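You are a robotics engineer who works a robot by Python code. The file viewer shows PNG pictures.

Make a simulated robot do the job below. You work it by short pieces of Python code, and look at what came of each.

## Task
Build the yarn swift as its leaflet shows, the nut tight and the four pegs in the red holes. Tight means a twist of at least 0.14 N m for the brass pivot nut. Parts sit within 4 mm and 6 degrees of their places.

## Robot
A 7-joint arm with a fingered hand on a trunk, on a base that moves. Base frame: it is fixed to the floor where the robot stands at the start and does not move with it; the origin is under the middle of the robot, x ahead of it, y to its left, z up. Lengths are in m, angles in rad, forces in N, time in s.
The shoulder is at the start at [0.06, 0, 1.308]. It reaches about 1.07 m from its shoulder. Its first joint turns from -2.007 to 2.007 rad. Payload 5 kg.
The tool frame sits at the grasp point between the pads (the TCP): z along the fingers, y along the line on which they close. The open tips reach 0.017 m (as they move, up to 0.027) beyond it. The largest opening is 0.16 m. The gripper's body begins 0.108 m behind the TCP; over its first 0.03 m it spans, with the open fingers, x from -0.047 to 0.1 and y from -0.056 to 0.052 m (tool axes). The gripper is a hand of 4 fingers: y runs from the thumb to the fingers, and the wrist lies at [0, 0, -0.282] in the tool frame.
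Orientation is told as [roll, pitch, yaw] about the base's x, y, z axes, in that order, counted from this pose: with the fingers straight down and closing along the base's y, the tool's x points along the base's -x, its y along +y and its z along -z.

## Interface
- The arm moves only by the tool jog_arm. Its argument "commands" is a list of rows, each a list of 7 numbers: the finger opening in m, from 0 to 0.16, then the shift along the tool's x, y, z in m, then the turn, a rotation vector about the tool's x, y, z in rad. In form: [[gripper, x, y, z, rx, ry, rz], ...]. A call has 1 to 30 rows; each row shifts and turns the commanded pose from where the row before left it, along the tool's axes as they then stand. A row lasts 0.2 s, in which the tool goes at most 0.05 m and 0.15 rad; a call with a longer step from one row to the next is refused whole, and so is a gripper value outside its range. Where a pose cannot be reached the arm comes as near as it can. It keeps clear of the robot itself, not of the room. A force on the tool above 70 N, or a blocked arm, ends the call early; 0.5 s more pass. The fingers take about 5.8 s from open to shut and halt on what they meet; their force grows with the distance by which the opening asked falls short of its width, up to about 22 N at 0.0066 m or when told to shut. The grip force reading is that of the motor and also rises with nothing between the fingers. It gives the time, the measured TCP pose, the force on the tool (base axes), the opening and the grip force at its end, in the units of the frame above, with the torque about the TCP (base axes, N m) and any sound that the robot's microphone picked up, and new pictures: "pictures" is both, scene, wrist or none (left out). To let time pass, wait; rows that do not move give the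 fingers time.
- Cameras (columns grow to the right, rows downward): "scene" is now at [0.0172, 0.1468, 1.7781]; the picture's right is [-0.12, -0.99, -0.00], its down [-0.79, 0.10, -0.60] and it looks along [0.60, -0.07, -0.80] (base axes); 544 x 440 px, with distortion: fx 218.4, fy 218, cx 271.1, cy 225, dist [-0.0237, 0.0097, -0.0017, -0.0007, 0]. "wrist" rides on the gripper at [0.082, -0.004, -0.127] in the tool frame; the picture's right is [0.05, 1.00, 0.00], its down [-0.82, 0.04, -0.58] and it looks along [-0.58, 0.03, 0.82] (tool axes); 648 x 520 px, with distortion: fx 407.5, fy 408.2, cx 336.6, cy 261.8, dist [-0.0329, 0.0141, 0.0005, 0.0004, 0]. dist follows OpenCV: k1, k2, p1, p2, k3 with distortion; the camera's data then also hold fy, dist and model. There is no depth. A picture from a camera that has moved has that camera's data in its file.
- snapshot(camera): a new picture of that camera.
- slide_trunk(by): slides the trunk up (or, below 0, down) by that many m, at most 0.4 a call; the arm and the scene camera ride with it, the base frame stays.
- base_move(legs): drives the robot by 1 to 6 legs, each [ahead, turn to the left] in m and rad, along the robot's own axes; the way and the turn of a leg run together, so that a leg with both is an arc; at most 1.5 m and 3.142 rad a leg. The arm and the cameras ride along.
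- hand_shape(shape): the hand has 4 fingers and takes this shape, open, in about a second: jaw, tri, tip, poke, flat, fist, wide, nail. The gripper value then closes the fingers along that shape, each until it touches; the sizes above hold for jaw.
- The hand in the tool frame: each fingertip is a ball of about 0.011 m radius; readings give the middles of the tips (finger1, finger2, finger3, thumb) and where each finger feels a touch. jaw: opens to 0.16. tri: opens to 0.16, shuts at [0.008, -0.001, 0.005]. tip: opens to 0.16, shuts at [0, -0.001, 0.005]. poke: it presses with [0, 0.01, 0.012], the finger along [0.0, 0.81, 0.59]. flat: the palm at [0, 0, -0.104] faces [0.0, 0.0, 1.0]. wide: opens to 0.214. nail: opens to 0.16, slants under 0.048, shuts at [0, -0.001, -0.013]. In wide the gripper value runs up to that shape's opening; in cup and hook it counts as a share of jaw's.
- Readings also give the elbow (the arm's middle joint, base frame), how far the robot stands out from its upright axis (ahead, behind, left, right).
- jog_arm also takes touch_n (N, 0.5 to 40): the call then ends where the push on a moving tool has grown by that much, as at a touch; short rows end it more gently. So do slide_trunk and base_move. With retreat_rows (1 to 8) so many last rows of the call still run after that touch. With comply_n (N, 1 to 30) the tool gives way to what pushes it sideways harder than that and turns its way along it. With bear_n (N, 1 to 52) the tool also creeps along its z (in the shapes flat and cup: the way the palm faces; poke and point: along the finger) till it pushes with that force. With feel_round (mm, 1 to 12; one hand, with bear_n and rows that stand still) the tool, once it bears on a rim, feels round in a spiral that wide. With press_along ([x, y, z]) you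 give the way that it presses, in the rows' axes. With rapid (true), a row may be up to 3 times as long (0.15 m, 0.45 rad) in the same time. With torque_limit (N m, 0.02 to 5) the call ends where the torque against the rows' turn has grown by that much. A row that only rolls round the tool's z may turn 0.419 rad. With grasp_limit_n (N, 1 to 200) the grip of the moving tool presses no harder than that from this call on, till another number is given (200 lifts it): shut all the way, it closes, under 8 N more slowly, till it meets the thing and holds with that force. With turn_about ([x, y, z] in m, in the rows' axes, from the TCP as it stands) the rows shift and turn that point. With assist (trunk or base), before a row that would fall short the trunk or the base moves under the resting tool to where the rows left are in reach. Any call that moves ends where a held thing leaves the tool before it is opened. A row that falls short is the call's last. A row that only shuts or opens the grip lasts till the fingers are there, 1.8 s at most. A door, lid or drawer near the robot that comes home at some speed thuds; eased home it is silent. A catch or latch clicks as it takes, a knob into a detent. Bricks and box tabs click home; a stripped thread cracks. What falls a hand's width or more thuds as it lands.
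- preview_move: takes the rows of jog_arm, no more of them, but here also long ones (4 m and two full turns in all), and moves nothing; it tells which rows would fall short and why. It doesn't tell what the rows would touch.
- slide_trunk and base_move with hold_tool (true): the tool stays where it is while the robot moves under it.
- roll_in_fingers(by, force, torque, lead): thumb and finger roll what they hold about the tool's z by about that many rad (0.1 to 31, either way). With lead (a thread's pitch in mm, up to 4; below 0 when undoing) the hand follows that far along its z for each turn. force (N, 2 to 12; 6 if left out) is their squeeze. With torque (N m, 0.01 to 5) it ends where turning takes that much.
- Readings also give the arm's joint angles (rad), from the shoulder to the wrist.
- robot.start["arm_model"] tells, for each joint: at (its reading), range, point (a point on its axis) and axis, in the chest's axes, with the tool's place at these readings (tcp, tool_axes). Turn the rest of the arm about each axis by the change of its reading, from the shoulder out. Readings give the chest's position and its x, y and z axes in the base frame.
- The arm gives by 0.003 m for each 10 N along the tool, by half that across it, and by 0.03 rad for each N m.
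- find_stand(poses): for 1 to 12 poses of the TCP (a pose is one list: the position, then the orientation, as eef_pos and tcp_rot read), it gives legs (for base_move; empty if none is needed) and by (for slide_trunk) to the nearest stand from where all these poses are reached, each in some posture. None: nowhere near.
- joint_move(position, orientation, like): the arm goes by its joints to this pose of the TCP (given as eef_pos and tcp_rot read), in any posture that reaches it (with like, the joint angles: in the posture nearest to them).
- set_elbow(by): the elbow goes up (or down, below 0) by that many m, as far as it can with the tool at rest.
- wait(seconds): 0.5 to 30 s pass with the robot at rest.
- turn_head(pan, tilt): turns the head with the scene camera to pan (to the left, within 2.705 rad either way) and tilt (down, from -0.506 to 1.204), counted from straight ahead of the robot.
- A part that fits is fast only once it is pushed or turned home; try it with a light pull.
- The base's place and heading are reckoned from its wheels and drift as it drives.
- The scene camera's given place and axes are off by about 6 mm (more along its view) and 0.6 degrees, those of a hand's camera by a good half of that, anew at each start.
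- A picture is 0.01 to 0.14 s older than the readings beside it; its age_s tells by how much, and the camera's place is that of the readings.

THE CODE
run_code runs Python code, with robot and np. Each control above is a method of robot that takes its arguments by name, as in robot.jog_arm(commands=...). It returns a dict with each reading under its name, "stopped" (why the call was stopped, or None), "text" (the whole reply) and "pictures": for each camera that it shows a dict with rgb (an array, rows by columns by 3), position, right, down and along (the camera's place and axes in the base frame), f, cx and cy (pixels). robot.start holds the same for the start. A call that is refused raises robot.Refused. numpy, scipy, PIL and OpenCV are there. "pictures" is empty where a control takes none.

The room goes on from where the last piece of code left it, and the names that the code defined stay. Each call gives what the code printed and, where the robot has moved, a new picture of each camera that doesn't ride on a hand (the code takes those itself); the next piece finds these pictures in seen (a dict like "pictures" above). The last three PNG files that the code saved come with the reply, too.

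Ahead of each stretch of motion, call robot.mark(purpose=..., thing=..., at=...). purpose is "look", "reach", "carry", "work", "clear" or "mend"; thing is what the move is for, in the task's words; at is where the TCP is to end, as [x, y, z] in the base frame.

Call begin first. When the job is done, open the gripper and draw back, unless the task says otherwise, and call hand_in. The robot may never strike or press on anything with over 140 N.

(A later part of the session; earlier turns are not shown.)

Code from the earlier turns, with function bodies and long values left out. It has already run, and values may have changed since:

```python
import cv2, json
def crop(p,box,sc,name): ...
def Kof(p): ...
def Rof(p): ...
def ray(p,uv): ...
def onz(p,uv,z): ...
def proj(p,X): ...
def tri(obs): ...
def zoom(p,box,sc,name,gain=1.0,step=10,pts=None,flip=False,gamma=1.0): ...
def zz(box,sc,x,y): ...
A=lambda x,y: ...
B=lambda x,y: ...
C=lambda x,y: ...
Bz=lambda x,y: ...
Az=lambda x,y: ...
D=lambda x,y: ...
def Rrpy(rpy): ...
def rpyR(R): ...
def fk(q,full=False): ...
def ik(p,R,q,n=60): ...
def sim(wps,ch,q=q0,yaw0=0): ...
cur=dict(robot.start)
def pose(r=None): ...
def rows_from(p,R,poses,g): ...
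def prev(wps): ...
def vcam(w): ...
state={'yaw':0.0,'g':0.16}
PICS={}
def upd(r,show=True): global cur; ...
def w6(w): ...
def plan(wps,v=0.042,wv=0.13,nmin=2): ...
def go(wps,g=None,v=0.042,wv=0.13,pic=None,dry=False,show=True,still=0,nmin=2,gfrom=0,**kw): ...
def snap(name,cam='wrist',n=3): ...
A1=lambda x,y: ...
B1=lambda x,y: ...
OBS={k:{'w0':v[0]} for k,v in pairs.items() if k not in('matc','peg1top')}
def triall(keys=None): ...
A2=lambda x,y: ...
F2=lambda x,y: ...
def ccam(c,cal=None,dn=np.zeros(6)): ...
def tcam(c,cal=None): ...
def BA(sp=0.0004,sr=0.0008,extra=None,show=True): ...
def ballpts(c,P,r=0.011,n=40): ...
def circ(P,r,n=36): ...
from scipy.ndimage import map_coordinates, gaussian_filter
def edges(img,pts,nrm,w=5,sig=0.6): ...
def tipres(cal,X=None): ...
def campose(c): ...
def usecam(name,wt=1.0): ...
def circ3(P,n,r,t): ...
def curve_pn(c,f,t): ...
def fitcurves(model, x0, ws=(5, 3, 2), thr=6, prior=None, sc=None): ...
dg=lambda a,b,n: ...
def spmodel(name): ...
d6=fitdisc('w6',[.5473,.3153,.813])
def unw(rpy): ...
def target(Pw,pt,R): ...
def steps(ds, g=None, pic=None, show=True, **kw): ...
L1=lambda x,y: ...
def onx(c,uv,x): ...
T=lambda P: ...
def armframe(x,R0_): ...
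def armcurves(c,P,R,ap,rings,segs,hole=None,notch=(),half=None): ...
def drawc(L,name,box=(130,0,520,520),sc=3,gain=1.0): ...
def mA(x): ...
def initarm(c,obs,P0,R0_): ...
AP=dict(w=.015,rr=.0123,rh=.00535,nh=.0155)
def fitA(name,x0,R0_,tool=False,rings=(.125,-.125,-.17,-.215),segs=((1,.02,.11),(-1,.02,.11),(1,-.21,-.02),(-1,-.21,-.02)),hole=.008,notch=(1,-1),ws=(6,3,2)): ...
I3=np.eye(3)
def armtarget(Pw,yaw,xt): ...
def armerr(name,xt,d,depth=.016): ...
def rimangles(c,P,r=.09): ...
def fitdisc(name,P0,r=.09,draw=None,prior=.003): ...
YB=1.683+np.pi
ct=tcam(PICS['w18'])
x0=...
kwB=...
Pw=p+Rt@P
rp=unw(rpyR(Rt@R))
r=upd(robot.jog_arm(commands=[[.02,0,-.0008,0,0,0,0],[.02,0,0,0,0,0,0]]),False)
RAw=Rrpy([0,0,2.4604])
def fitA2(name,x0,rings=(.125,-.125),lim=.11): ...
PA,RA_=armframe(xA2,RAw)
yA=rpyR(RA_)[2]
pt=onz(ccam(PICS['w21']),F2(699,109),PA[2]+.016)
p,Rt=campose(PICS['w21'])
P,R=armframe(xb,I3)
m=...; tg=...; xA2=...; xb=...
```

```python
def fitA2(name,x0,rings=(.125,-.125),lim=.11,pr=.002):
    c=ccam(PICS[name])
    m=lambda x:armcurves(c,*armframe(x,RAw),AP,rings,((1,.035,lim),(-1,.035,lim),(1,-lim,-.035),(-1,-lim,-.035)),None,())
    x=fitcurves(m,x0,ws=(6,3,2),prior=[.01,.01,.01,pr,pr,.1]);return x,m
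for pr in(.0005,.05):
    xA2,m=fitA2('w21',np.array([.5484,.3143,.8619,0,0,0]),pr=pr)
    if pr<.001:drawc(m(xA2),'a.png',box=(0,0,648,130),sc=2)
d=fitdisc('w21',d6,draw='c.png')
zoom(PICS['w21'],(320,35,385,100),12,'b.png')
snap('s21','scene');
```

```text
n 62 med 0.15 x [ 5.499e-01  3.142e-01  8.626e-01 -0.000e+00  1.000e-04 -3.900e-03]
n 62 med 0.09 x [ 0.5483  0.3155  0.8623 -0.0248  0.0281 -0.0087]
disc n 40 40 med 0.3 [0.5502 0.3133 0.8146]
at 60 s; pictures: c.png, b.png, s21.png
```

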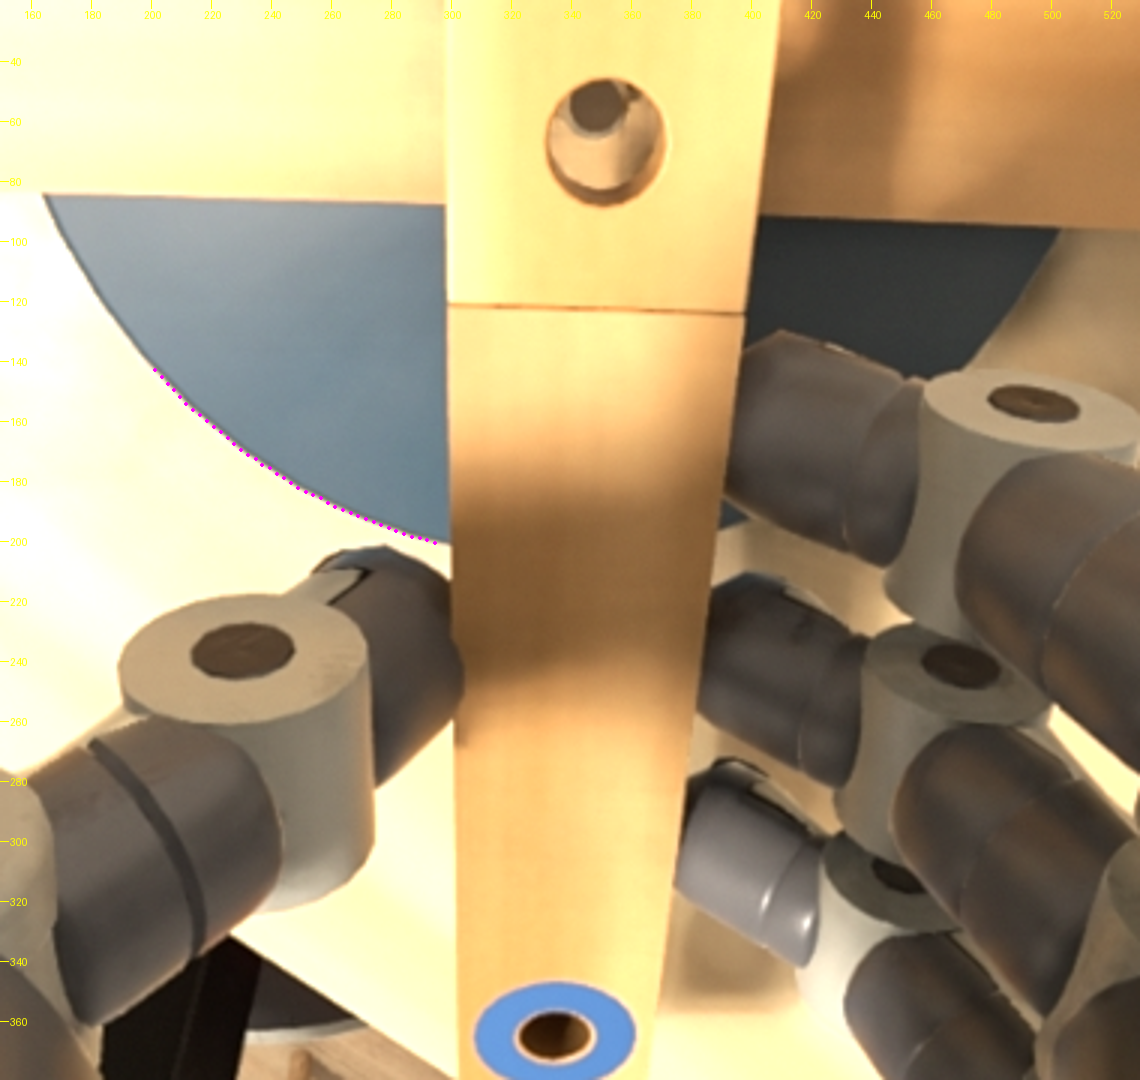

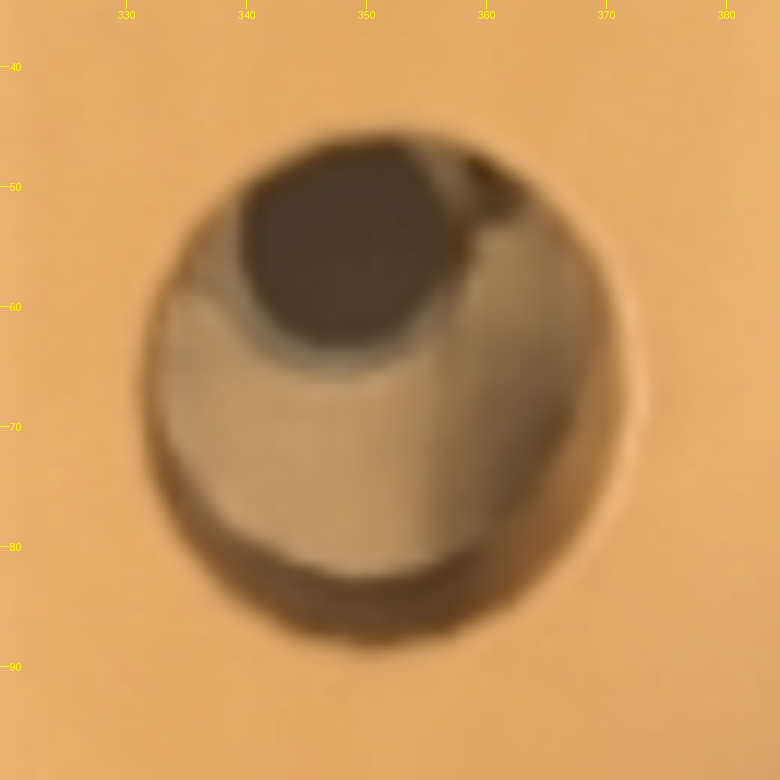

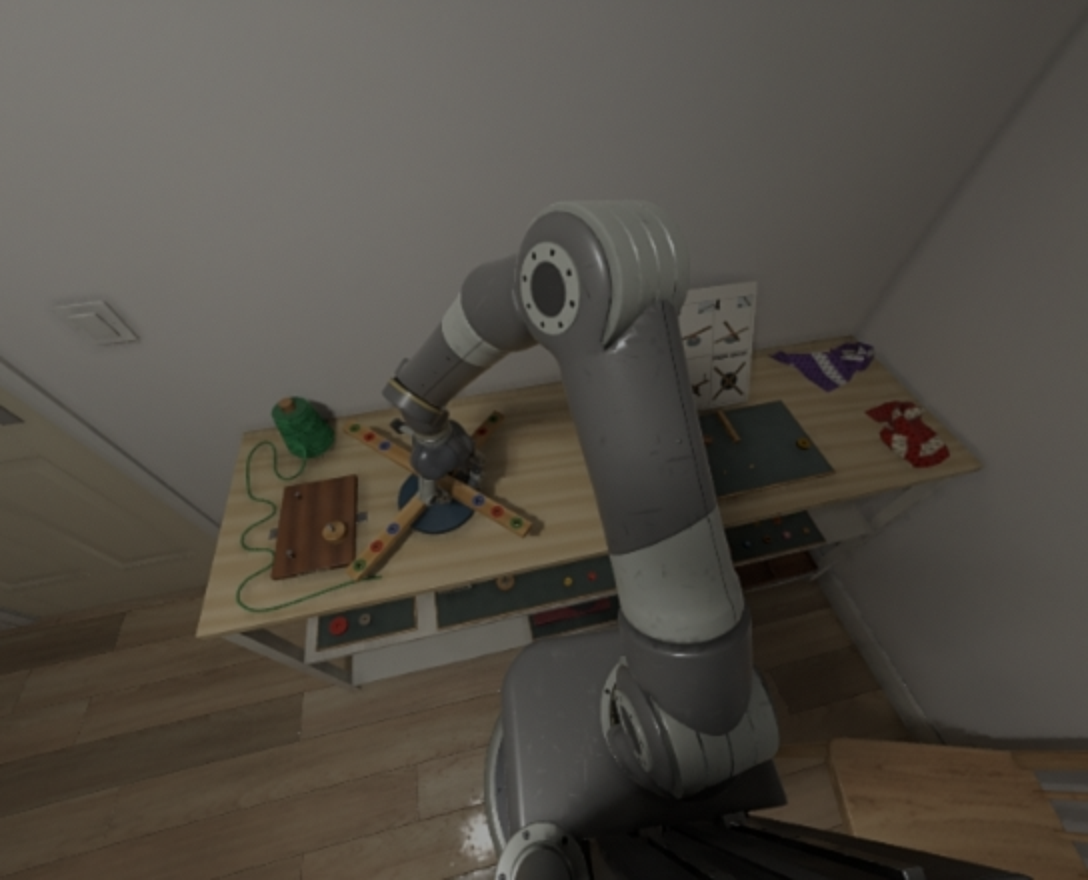

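```python
yA=2.4643;pt=onz(ccam(PICS['w21']),zz((320,35),12,347,240),.8785);print(pt)
tg=armtarget(pt+[0,0,.012],yA+np.pi/2,xb)
robot.mark(purpose='carry',thing='upper arm into the notch of the lower arm',at=[tg[0],tg[1],.86])
go([tg],v=.012,pic='w22',show=False);usecam('w22');xb,m=fitA('w22',xb,I3,**kwB)
xA2,m=fitA2('w22',np.array([.5499,.3142,.8626,0,0,-.0039]),rings=(),lim=.10,pr=.0005)
p,Rt=campose(PICS['w22']);P,R=armframe(xb,I3);print('B',(p+Rt@P).round(4),unw(rpyR(Rt@R)).round(4),rpyR(armframe(xA2,RAw)[1])[2]+np.pi/2)
zoom(PICS['w22'],(320,35,385,100),12,'b.png',pts=proj(ccam(PICS['w22']),circ(np.r_[(p+Rt@P)[:2],.8785],.003,16)))
```

```text
[0.54988518 0.31353327 0.8785    ]
cam tcp [0.5125 0.2702 0.8881] [ 0.0322  0.0098 -2.2589]
n 155 med 0.11 x [ 0.0604  0.0003 -0.0023  0.0246 -0.0074 -0.0087]
n 44 med 0.07 x [ 0.5513  0.3161  0.8663 -0.      0.     -0.0017]
B [0.551  0.3167 0.891 ] [7.6000e-03 2.3000e-03 4.0328e+00] 4.032852917652629
at 61 s; pictures: scene, w22.png, b.png
```

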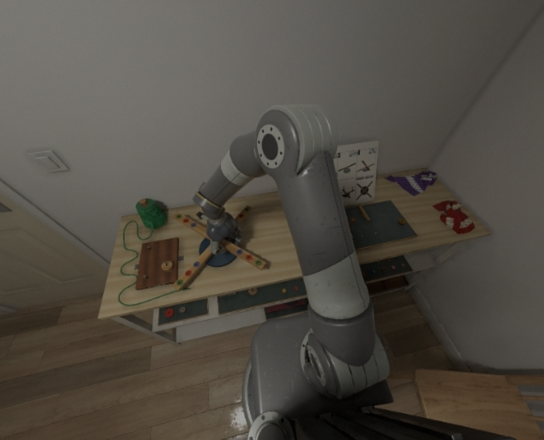

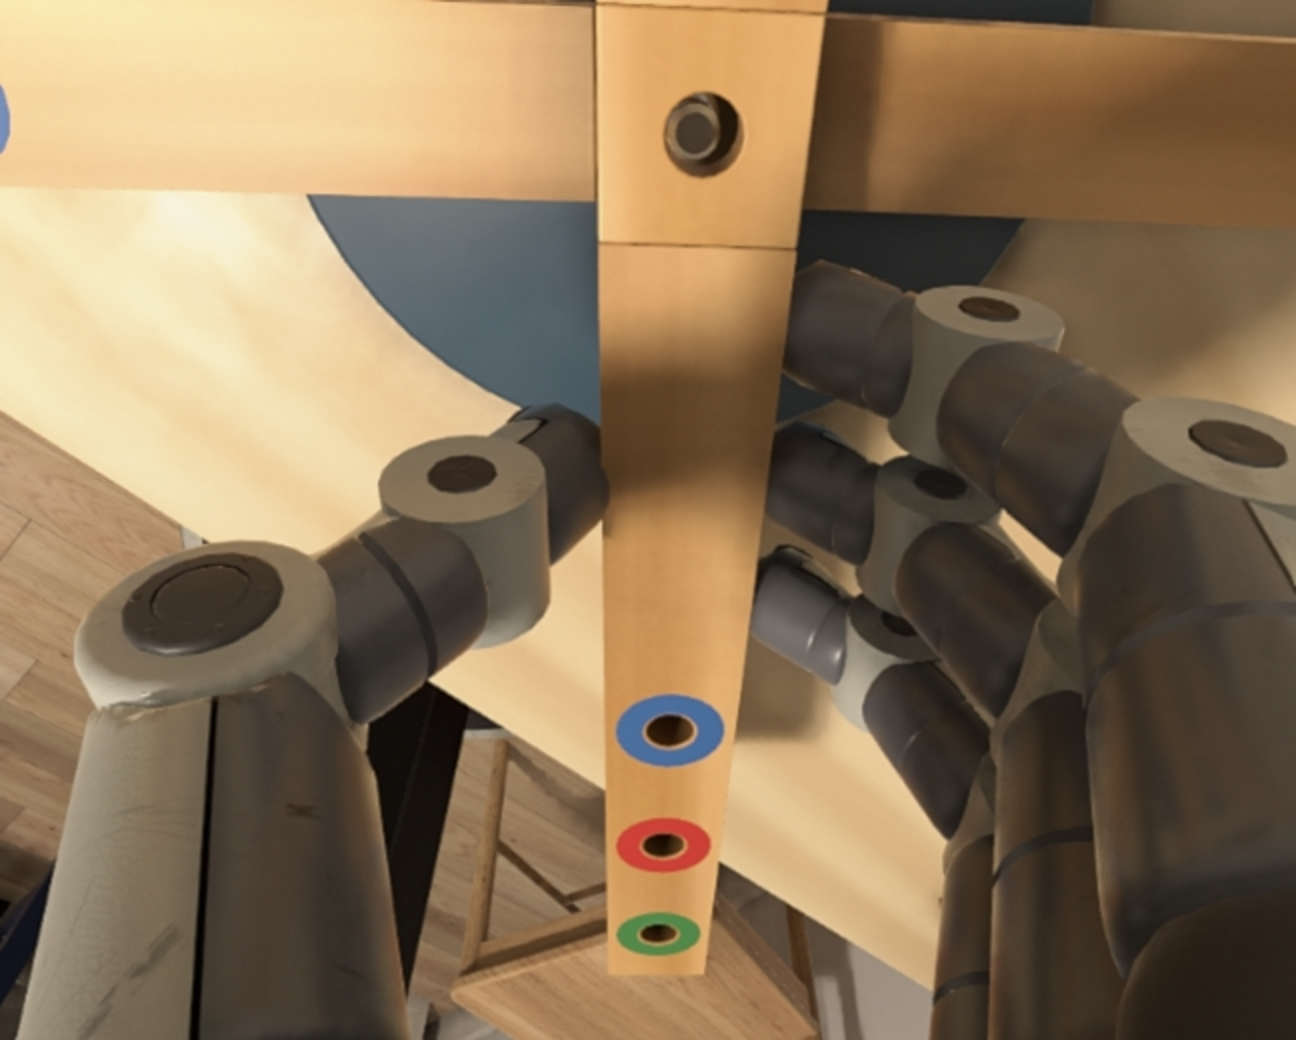

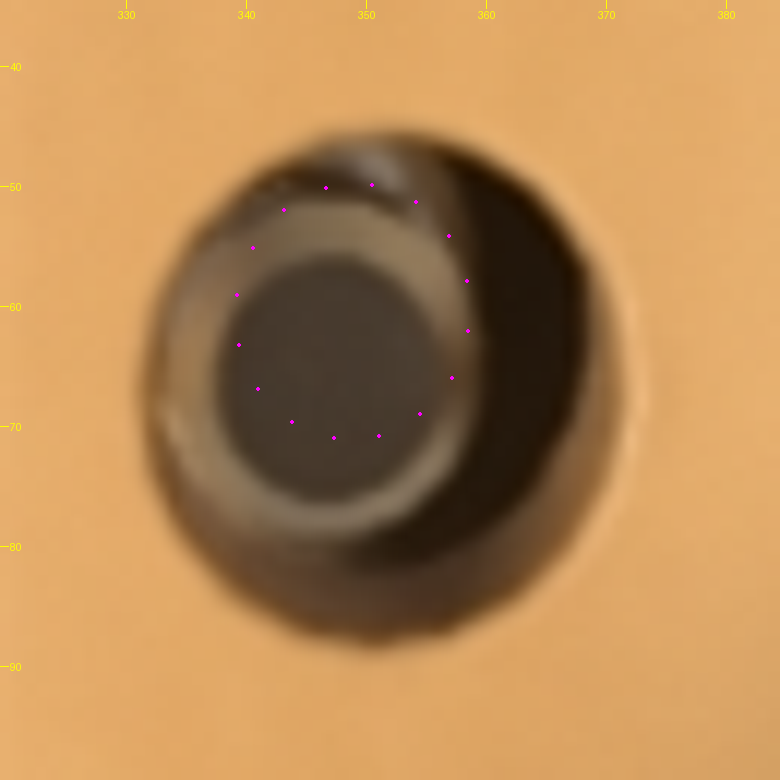

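```python
pt=onz(ccam(PICS['w22']),zz((320,35),12,330,378),.8795);e=pt-(p+Rt@P);print(e)
r=steps([[e[0],e[1],-.002],[0,0,-.002]]+[[0,0,-.003]]*7+[[0,0,-.002]]*3,touch_n=2.5,pic='w23')
xb,m=fitA('w23',xb,I3,**{**kwB,'hole':None});p,Rt=campose(PICS['w23']);P,R=armframe(xb,I3);print('B',(p+Rt@P).round(4),unw(rpyR(Rt@R)).round(4))
```

```text
[-0.00130999 -0.00071722 -0.01153215]
time: 64.0
eef_pos: [0.5108, 0.2667, 0.8586]
tcp_rot: [0.033, 0.012, -2.258]
ft_force: [-0.1, -1.6, 0.3]
moment: [0.01, 0.02, -0.01]
opening: 0.0279
grasp_force: 21.8
shape: jaw
fingertips: [[0.0301, 0.0221, 0.005], [0.0004, 0.0223, 0.006], [-0.0303, 0.0239, 0.0054], [0.0002, -0.024, 0.0027]]
touch: [[0.03, 0.0147, 0.0048], [-0.0003, 0.0144, 0.0055], [-0.0296, 0.0145, 0.0051], [0.0002, -0.0154, 0.0042]]
joint angles: [-0.241, 0.723, 0.38, 1.897, -0.684, 0.691, 1.468]
elbow: [0.3304, 0.081, 1.4467]
joints allow a turn about the tool's z of: [3.316, -4.712]
chest position: [0.0005, -0.0011, 1.1771]
stopped in row 12: the force on the tool changed by as much as was asked; the commanded pose now lies on the row's line, as far along as the tool got
cam tcp [0.5096 0.2685 0.8579] [ 0.0335  0.0142 -2.2591]
n 131 med 0.09 x [ 0.0601  0.0003 -0.003   0.0254  0.0056 -0.0093]
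B [0.5479 0.3147 0.8617] [0.0083 0.0196 4.0335]
at 64 s; pictures: scene, w23.png
```

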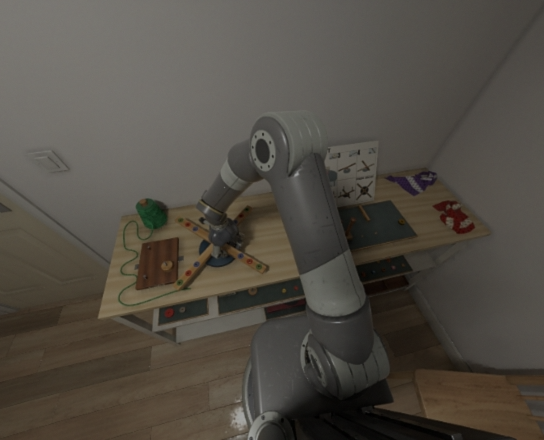

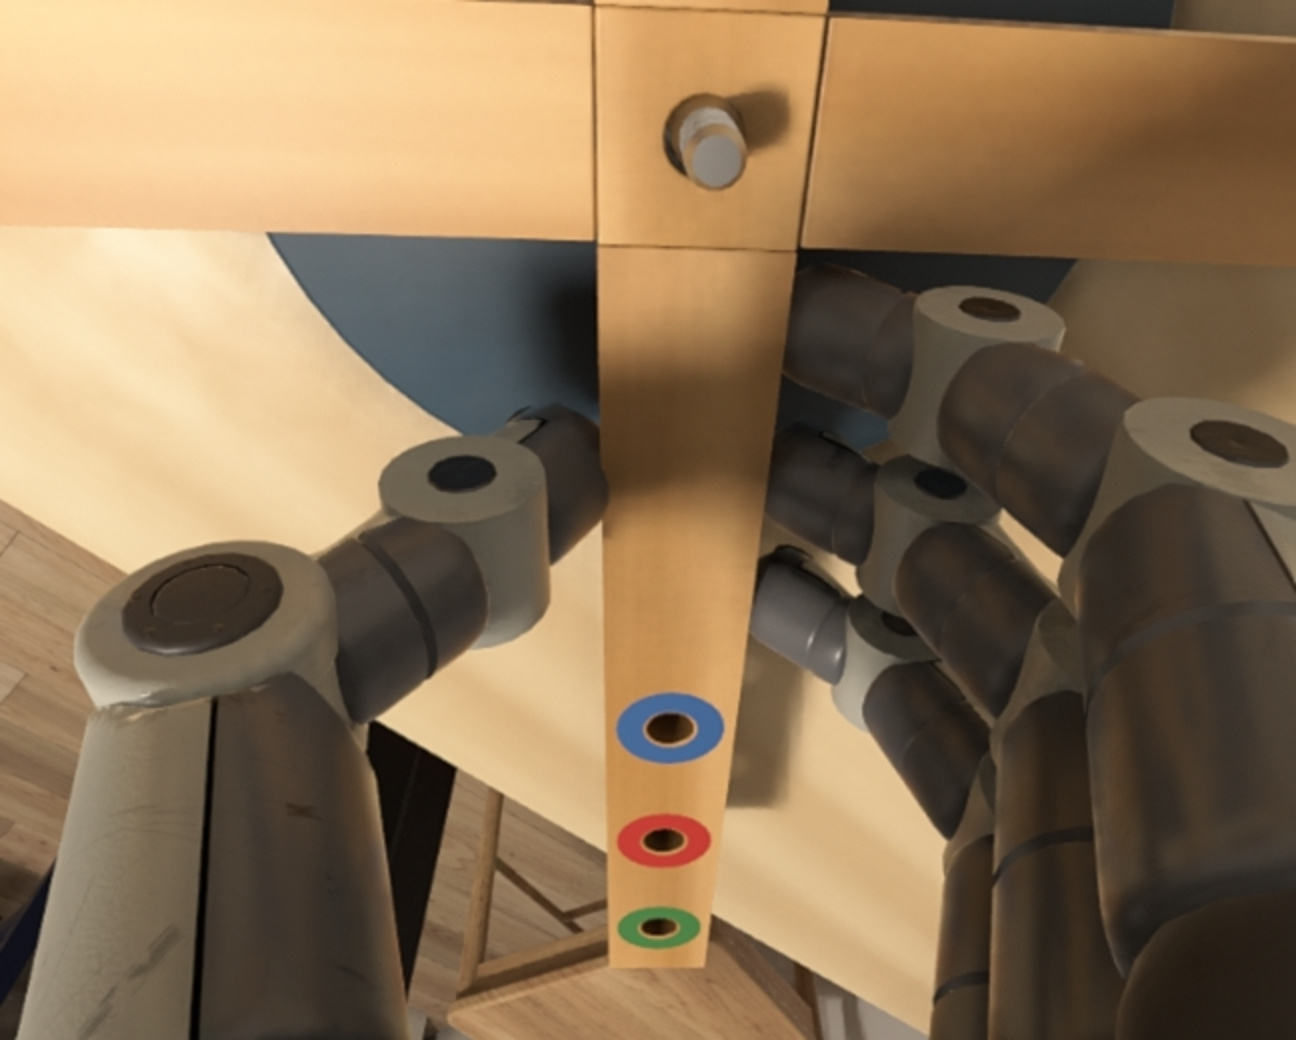

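```python
robot.mark(purpose='clear',thing='upper arm',at=[.512,.255,.925])
steps([[0,0,0]],g=0.042,show=False,pic='w24')
go([[.510,.268,.895,4.025],[.512,.255,.925,4.025]],pic='w25',show=False,v=.03);usecam('w25')
tg=[.5815,-.556,.856,4.025]
robot.mark(purpose='reach',thing='brass pivot nut',at=tg[:3])
upd(robot.hand_shape(shape='tip'));state['g']=.16;snap('w26');usecam('w26')
wp=[[.525,.12,.985,4.025],[.545,-.1,1.0,4.025],[.565,-.38,.995,4.025],[.578,-.52,.93,4.025],tg]
go(wp,g=.046,dry=True)
zoom(PICS['w8'],(320,220,380,310),10,'a.png',gain=1.3)
zoom(PICS['w17'],(310,315,360,385),12,'b.png',gain=1.3)
```

```text
cam tcp [0.5105 0.2688 0.8588] [ 0.0245  0.009  -2.2572]
cam tcp [0.5125 0.2542 0.9251] [ 4.9000e-03 -2.0000e-03 -2.2584e+00]
time: 67.5
eef_pos: [0.5117, 0.2553, 0.9245]
tcp_rot: [0.008, -0.005, -2.259]
ft_force: [0.5, 0.3, -0.1]
moment: [0.02, -0.01, -0.02]
opening: 0.1586
grasp_force: 0.1
shape: tip
fingertips: [[0.0302, 0.1201, -0.011], [-0.0014, 0.0888, 0.0072], [-0.0302, 0.119, -0.01], [0.0001, -0.0874, 0.0065]]
joint angles: [-0.152, 0.606, 0.452, 1.894, -0.616, 0.852, 1.295]
elbow: [0.3029, 0.0556, 1.4737]
chest position: [0.0004, -0.001, 1.1771]
cam tcp [0.5125 0.256  0.9237] [ 7.400e-03 -2.100e-03 -2.257e+00]
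24 every row is in reach
fingertips at the last pose, as now bent (base frame): [[0.689, -0.611, 0.864], [0.646, -0.615, 0.846], [0.65, -0.657, 0.863], [0.51, -0.502, 0.848]]
at 68 s; pictures: scene, w26.png, a.png, b.png
```

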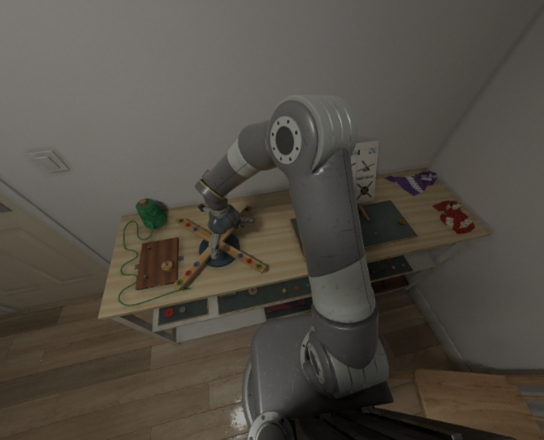

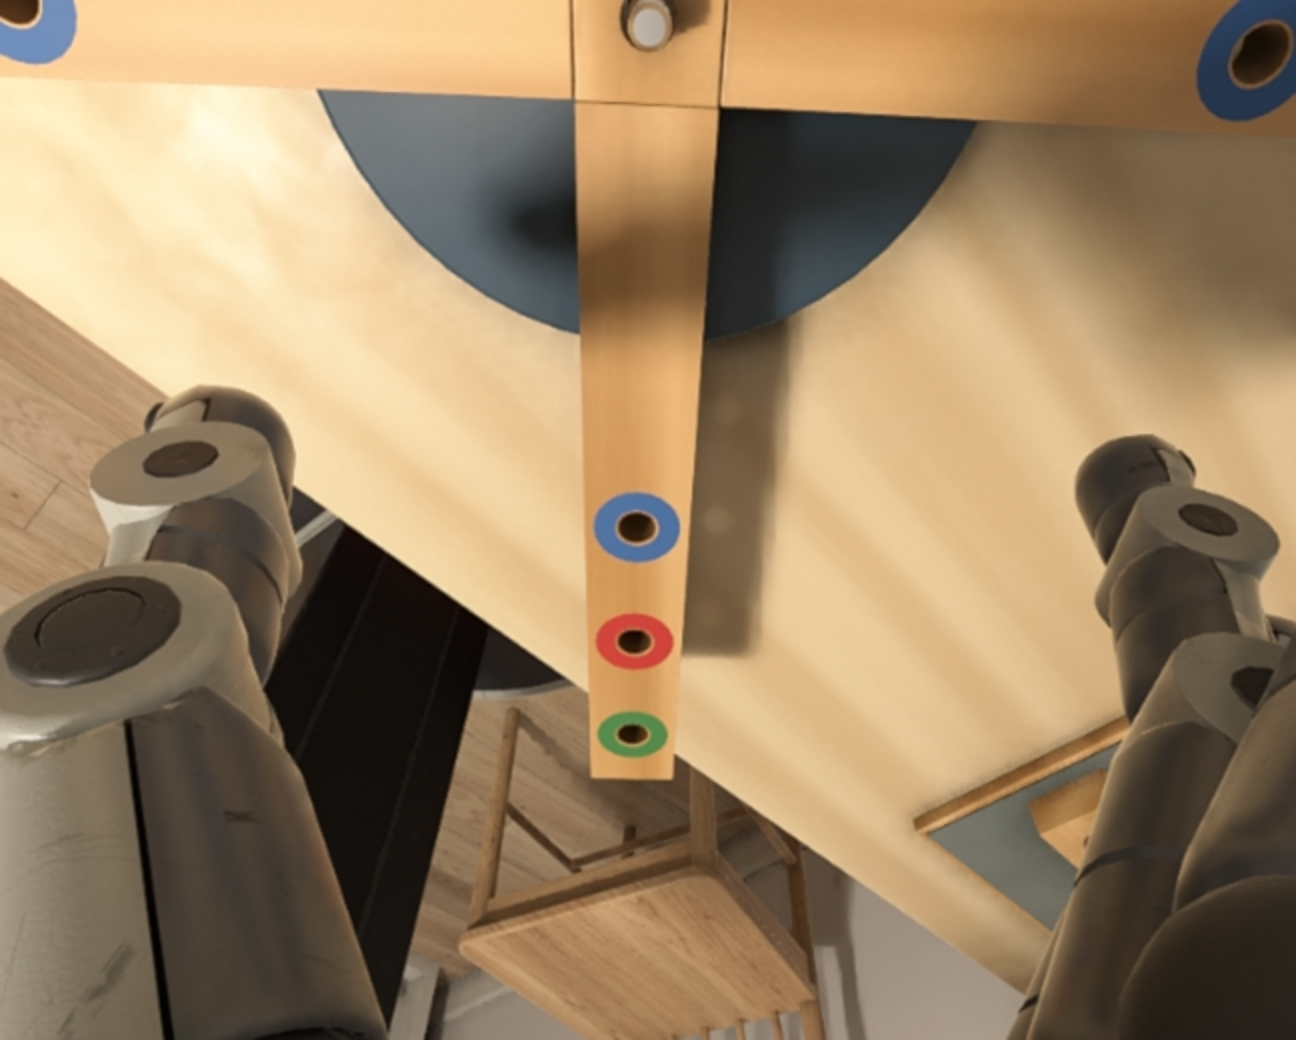

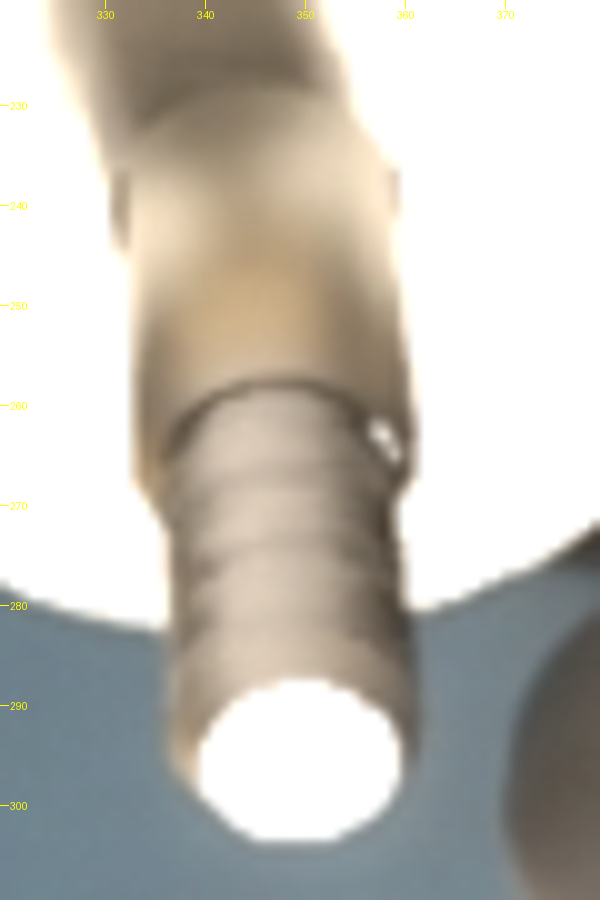

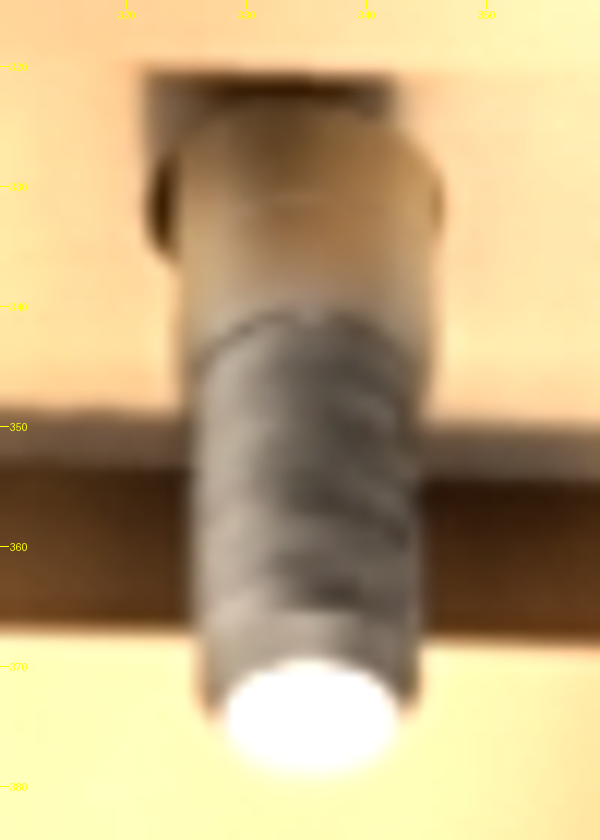

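```python
go(wp,g=.046,pic='w27');usecam('w27')
```

```text
time: 72.8
eef_pos: [0.5771, -0.558, 0.8541]
tcp_rot: [-0.007, 0.001, -2.266]
ft_force: [0.7, 0.1, 0.3]
moment: [-0.02, 0.0, 0.0]
opening: 0.0462
grasp_force: 0.1
shape: tip
fingertips: [[0.0306, 0.1251, -0.0148], [0.0003, 0.0331, 0.0057], [-0.0301, 0.1242, -0.0144], [-0.0001, -0.0355, 0.0043]]
joint angles: [0.899, 1.3, 0.23, 0.663, -0.644, 1.421, -0.459]
elbow: [0.3074, -0.2928, 1.2448]
joints allow a turn about the tool's z of: [3.665, -2.618]
chest position: [0.0003, -0.0013, 1.1773]
cam tcp [ 0.5771 -0.5575  0.8537] [-5.8000e-03 -6.0000e-04 -2.2639e+00]
at 73 s; pictures: scene, w27.png
```

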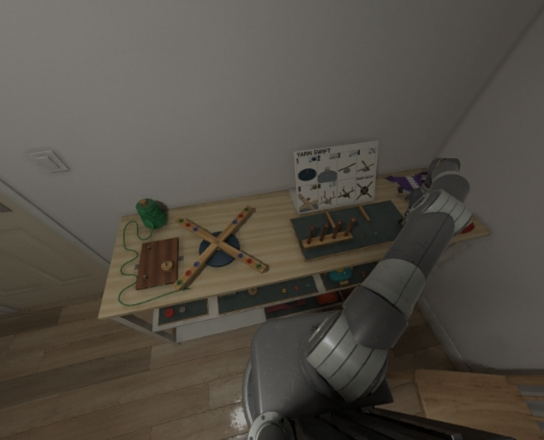

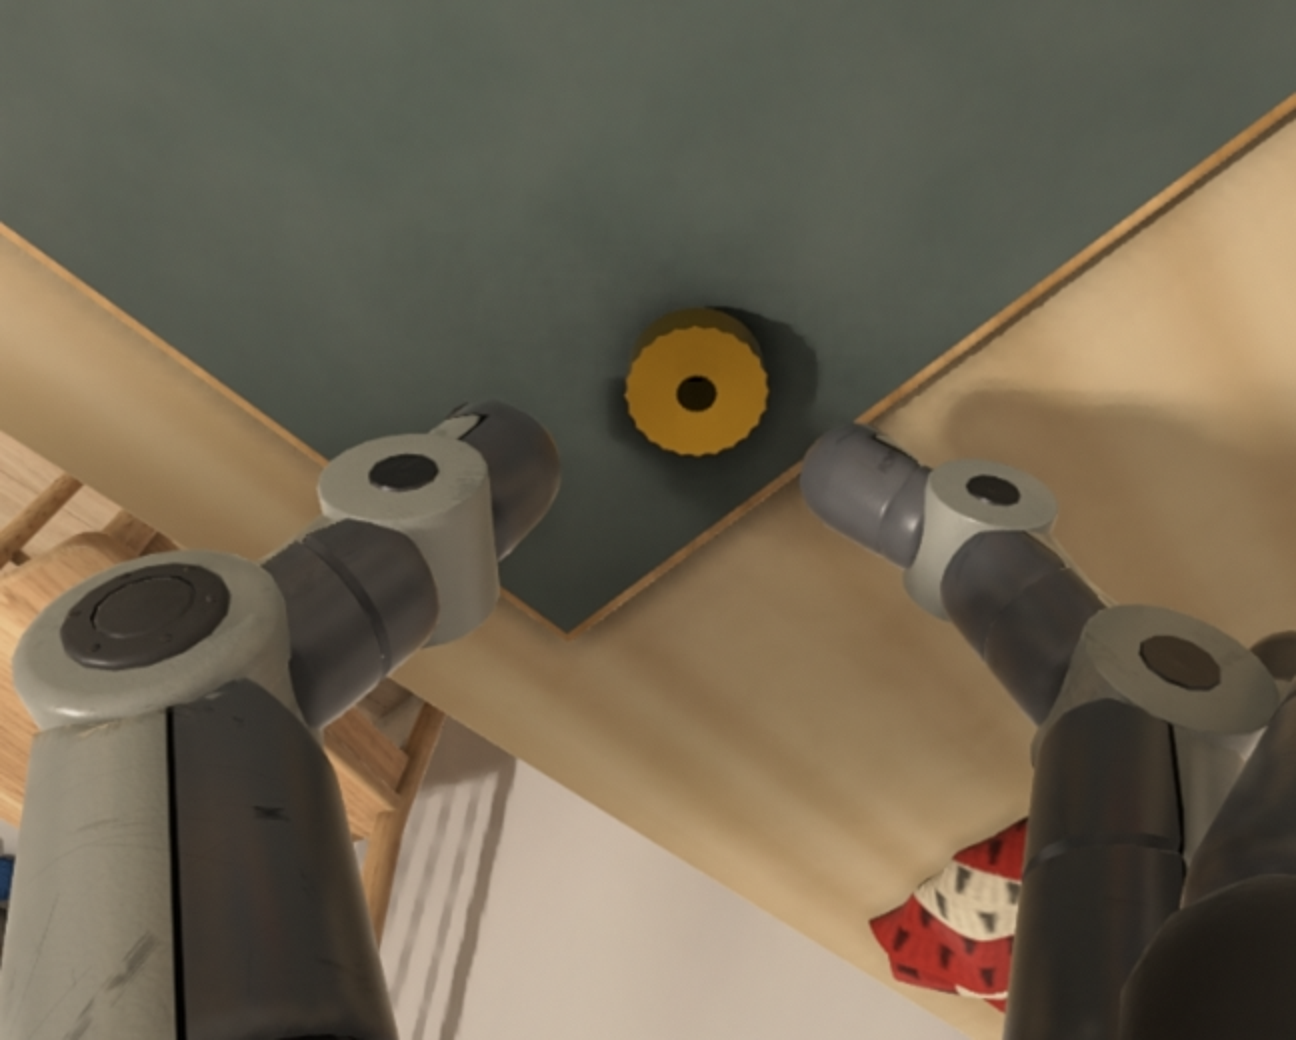

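```python
OBS['nut']['w27']=F2(696.5,393.5)
X,e=tri([(ccam(PICS[n]),uv) for n,uv in OBS['nut'].items()]);print(X.round(4),e)
c=ccam(PICS['w27'])
for z in(.822,.824,.826):
    a,b,h=onz(c,F2(625,392),z),onz(c,F2(769,392),z),onz(c,F2(696.5,393.5),z);print(z,h.round(4),np.linalg.norm(a-b).round(4),np.linalg.norm(onz(c,F2(677,393),z)-onz(c,F2(716,394),z)).round(4))
h=onz(c,F2(696.5,393.5),.824)
zoom(c,(300,140,400,240),10,'a.png',gain=2,pts=np.vstack([proj(c,circ(h,.015)),proj(c,circ(h-[0,0,.014],.015)),proj(c,circ(h,.004,12))]))
c=ccam(PICS['w2']);h=onz(c,OBS['nut']['w2'],.824)
zoom(c,(130,225,185,270),16,'b.png',gain=1.6,pts=np.vstack([proj(c,circ(h,.015)),proj(c,circ(h-[0,0,.014],.015))]))
```

```text
[ 0.5828 -0.5564  0.8248] [array([ 0.4, -0.6]), array([0.1, 0.1]), array([-0.5,  0.7]), array([0.5, 0.8])]
0.822 [ 0.5821 -0.5571  0.822 ] 0.0309 0.0084
0.824 [ 0.5826 -0.5563  0.824 ] 0.0305 0.0083
0.826 [ 0.5832 -0.5555  0.826 ] 0.0301 0.0082
at 73 s; pictures: a.png, b.png
```

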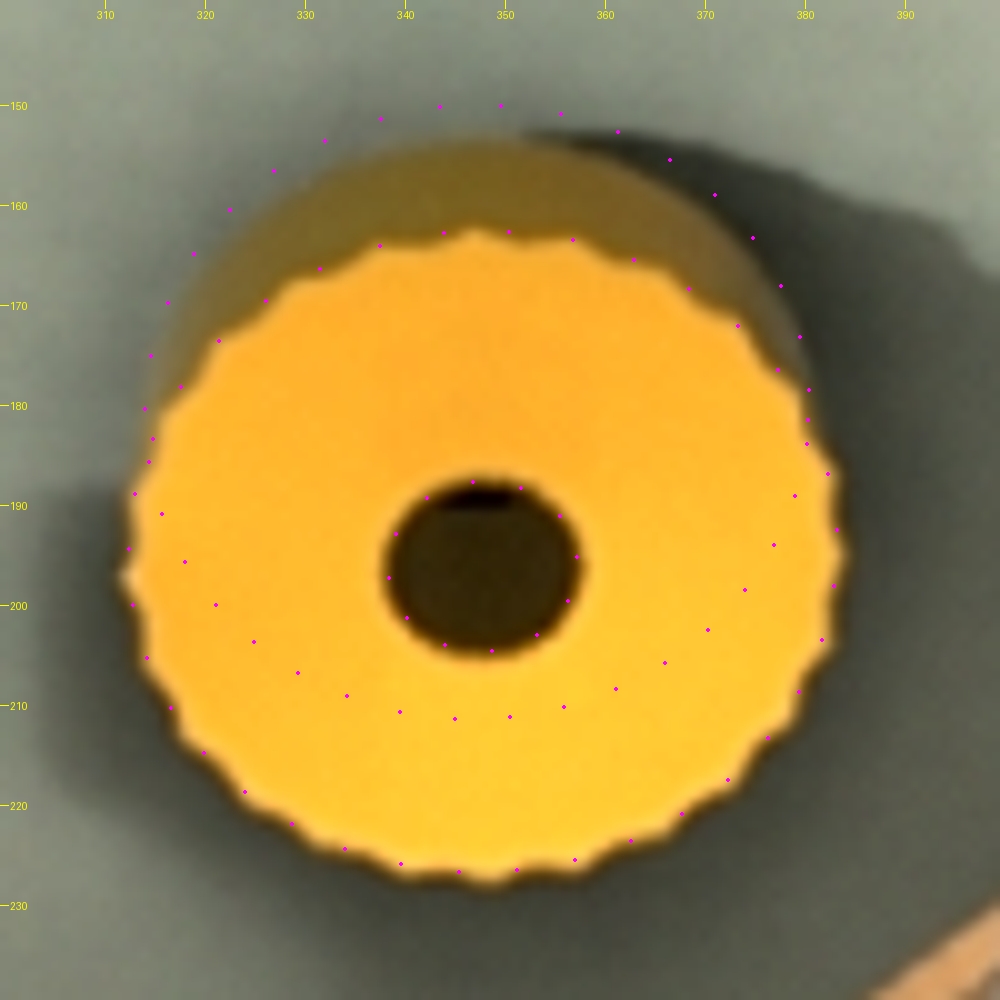

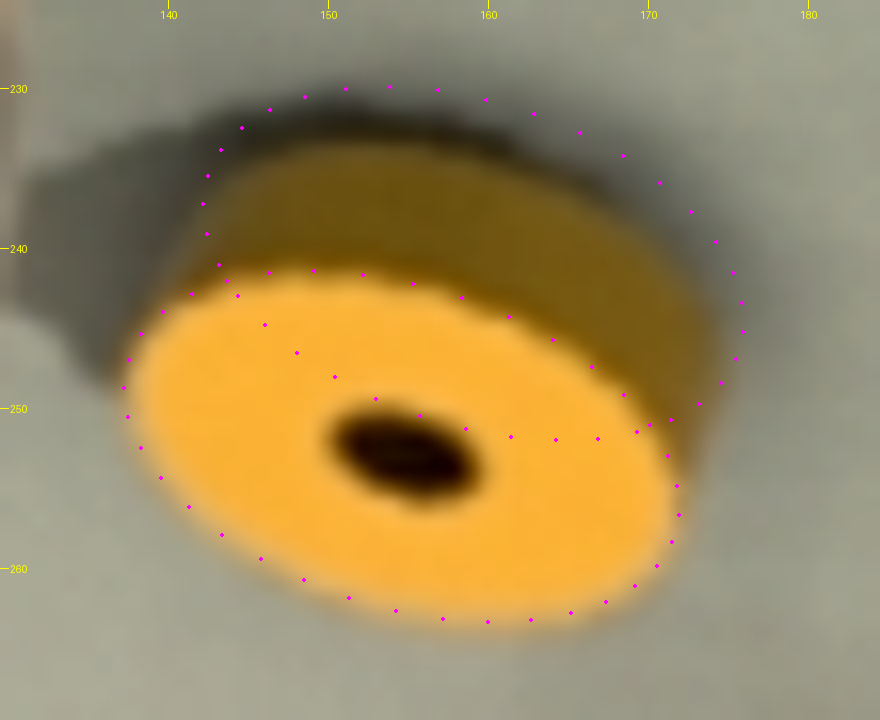

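```python
NUT=onz(ccam(PICS['w27']),F2(696.5,393.5),.8238)
tg=[NUT[0],NUT[1],.8300,4.02]
robot.mark(purpose='reach',thing='brass pivot nut',at=[NUT[0],NUT[1],.828])
r=go([[tg[0],tg[1],.838,4.02],tg],g=.039,v=.008,touch_n=3,pic='w28');usecam('w28')
def nutmodel(c):
    def m(x):
        n=np.array([x[3],x[4],1.]);n/=np.linalg.norm(n)
        return [(c,lambda t:circ3(x[:3],n,.01495,t),np.r_[dg(-60,60,41),dg(120,240,41)]),(c,lambda t:circ3(x[:3],n,.0042,t),dg(0,350,36)),(c,lambda t:circ3(x[:3]+n*.010,n,.0149,t),dg(-55,55,24))]
    return m
def findnut(name):
    a=PICS[name]['rgb'].astype(float);a=gaussian_filter(a,(1,1,0))
    mk=((a[:,:,2]<.36*a[:,:,0])&(a[:,:,0]>95)&(a[:,:,1]>.55*a[:,:,0])).astype(np.uint8);mk[:150]=0;mk[330:]=0;mk[:,:270]=0;mk[:,420:]=0
    cs,_=cv2.findContours(mk,cv2.RETR_EXTERNAL,cv2.CHAIN_APPROX_NONE);return cv2.fitEllipse(max(cs,key=len))[0]
ct=tcam(PICS['w28']);x0=onz(ct,findnut('w28'),cur['eef_pos'][2]-.8238);print(x0)
xn=fitcurves(nutmodel(ct),np.r_[x0,0,0],prior=[.01,.01,.01,.003,.003])
```

```text
time: 74.5
eef_pos: [0.5818, -0.557, 0.8302]
tcp_rot: [-0.005, 0.001, -2.266]
ft_force: [1.0, 0.2, -0.2]
moment: [-0.01, -0.01, 0.03]
opening: 0.0381
grasp_force: 0.1
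shape: tip
fingertips: [[0.0306, 0.1251, -0.0148], [-0.0002, 0.0297, 0.006], [-0.0295, 0.1251, -0.015], [-0.0004, -0.0322, 0.0043]]
joint angles: [0.885, 1.356, 0.225, 0.613, -0.641, 1.41, -0.454]
elbow: [0.3123, -0.2928, 1.2232]
joints allow a turn about the tool's z of: [3.665, -2.618]
chest position: [0.0004, -0.0014, 1.1772]
cam tcp [ 0.585  -0.5551  0.8275] [-4.2000e-03  2.2000e-03 -2.2643e+00]
[0.00095751 0.00014081 0.00370667]
n 147 med 0.19 x [0.0004 0.0002 0.0033 0.0189 0.0008]
at 74 s; pictures: scene, w28.png
```

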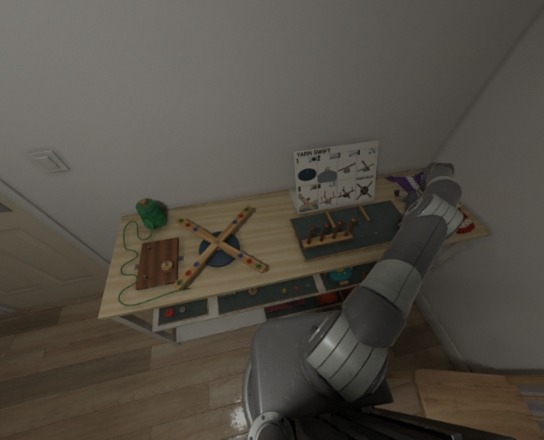

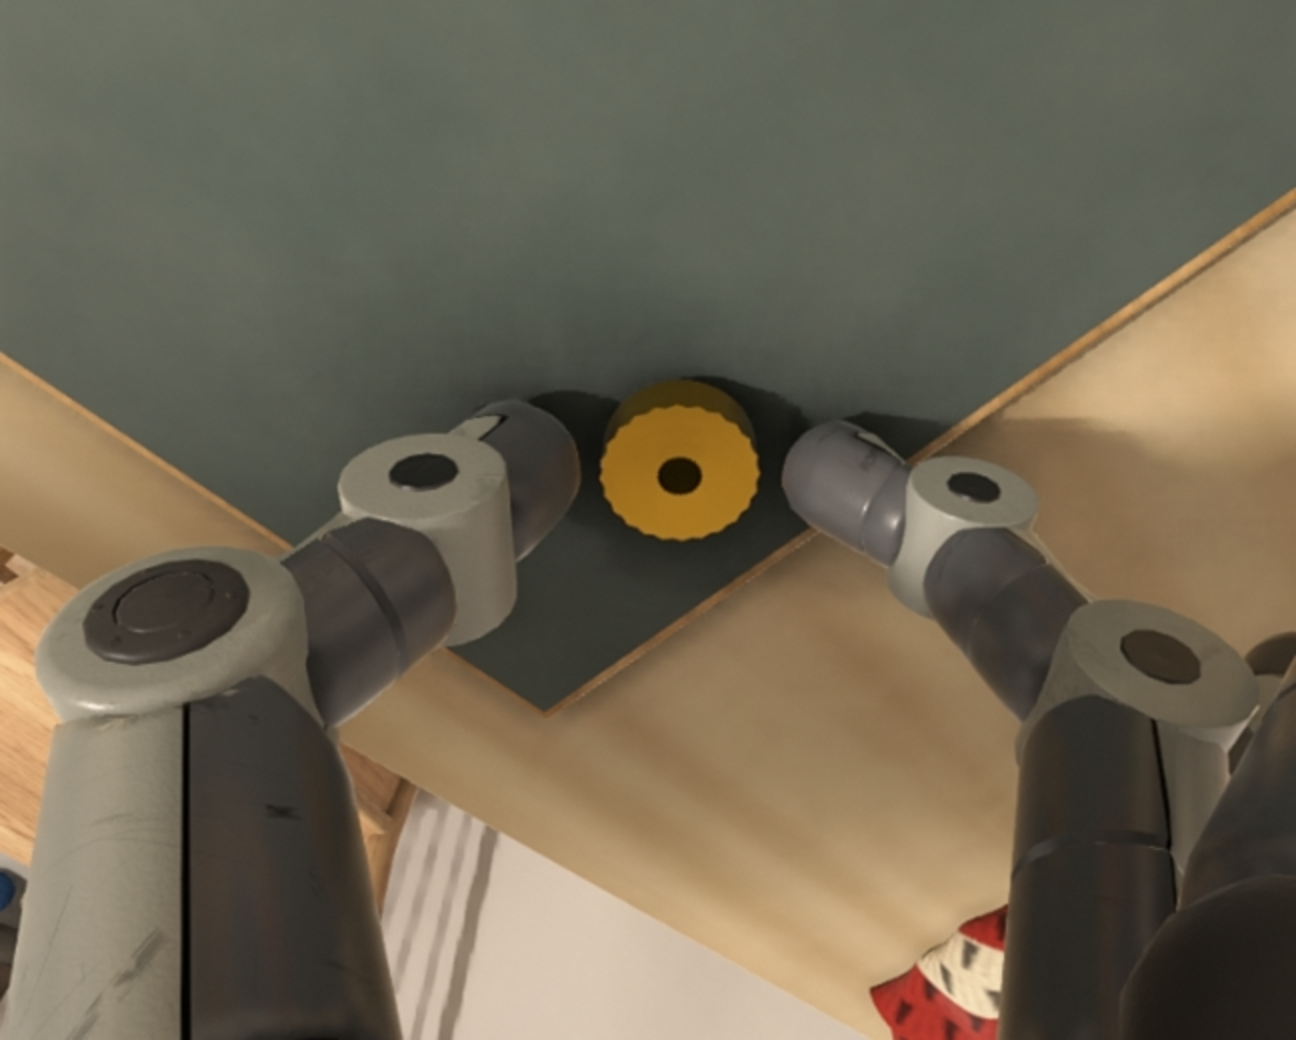

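```python
r=upd(robot.jog_arm(commands=[[.039,0,0,.001,0,0,0],[.039,0,0,0,0,0,0],[.039,0,0,0,0,0,0],[.02,0,0,0,0,0,0],[.02,0,0,0,0,0,0]],bear_n=2,grasp_limit_n=6));state['g']=.02
snap('w29');usecam('w29')
ct=tcam(PICS['w29']);xn=fitcurves(nutmodel(ct),np.r_[onz(ct,findnut('w29'),.003),0,0],prior=[.01,.01,.01,.05,.05])
if r['grasp_force']>3 and r['opening']>.024:
    robot.mark(purpose='carry',thing='brass pivot nut to the post',at=[.549,.314,.90])
    steps([[0,0,.005],[0,0,.008],[0,0,.012],[-.002,.002,.012]],pic='w30')
    ct=tcam(PICS['w30']);xn=fitcurves(nutmodel(ct),xn,prior=[.01,.01,.01,.1,.1])
```

```text
time: 76.6
eef_pos: [0.5834, -0.5574, 0.8278]
tcp_rot: [-0.007, 0.001, -2.266]
ft_force: [-0.7, 0.0, 0.5]
mean force: [-0.25, 0.24, 1.89]
moment: [0.06, 0.02, 0.02]
opening: 0.0274
grasp_force: 5.8
shape: tip
fingertips: [[0.0302, 0.1103, -0.0033], [-0.0002, 0.0222, 0.0056], [-0.0302, 0.108, -0.0026], [0.0007, -0.0266, 0.0038]]
touch: [-, [-0.0012, 0.0138, 0.006], -, [0.0016, -0.0182, 0.0056]]
joint angles: [0.885, 1.36, 0.225, 0.607, -0.641, 1.412, -0.457]
elbow: [0.3095, -0.2939, 1.2259]
joints allow a turn about the tool's z of: [3.665, -2.618]
chest position: [0.0004, -0.0013, 1.1772]
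cam tcp [ 0.5831 -0.5567  0.828 ] [-6.9000e-03 -8.0000e-04 -2.2647e+00]
n 147 med 0.17 x [-0.0002  0.0001  0.0024  0.0253 -0.0075]
time: 77.9
eef_pos: [0.5802, -0.5542, 0.865]
tcp_rot: [-0.005, 0.001, -2.266]
ft_force: [0.3, 0.3, -0.4]
moment: [0.01, -0.01, -0.02]
opening: 0.0269
grasp_force: 5.8
shape: tip
fingertips: [[0.0302, 0.0944, 0.0046], [-0.0002, 0.0222, 0.0056], [-0.0296, 0.0943, 0.004], [0.0007, -0.0266, 0.0038]]
touch: [-, [-0.0008, 0.0138, 0.007], -, [0.0024, -0.0145, 0.0037]]
joint angles: [0.892, 1.274, 0.222, 0.686, -0.634, 1.421, -0.456]
elbow: [0.3057, -0.2897, 1.2524]
joints allow a turn about the tool's z of: [3.665, -2.618]
chest position: [0.0004, -0.0015, 1.1772]
cam tcp [ 0.5796 -0.5534  0.8644] [-3.4000e-03  5.0000e-04 -2.2644e+00]
n 146 med 0.14 x [-0.0004  0.0001  0.0029  0.0235 -0.0074]
at 78 s; pictures: scene, w29.png, w30.png
```

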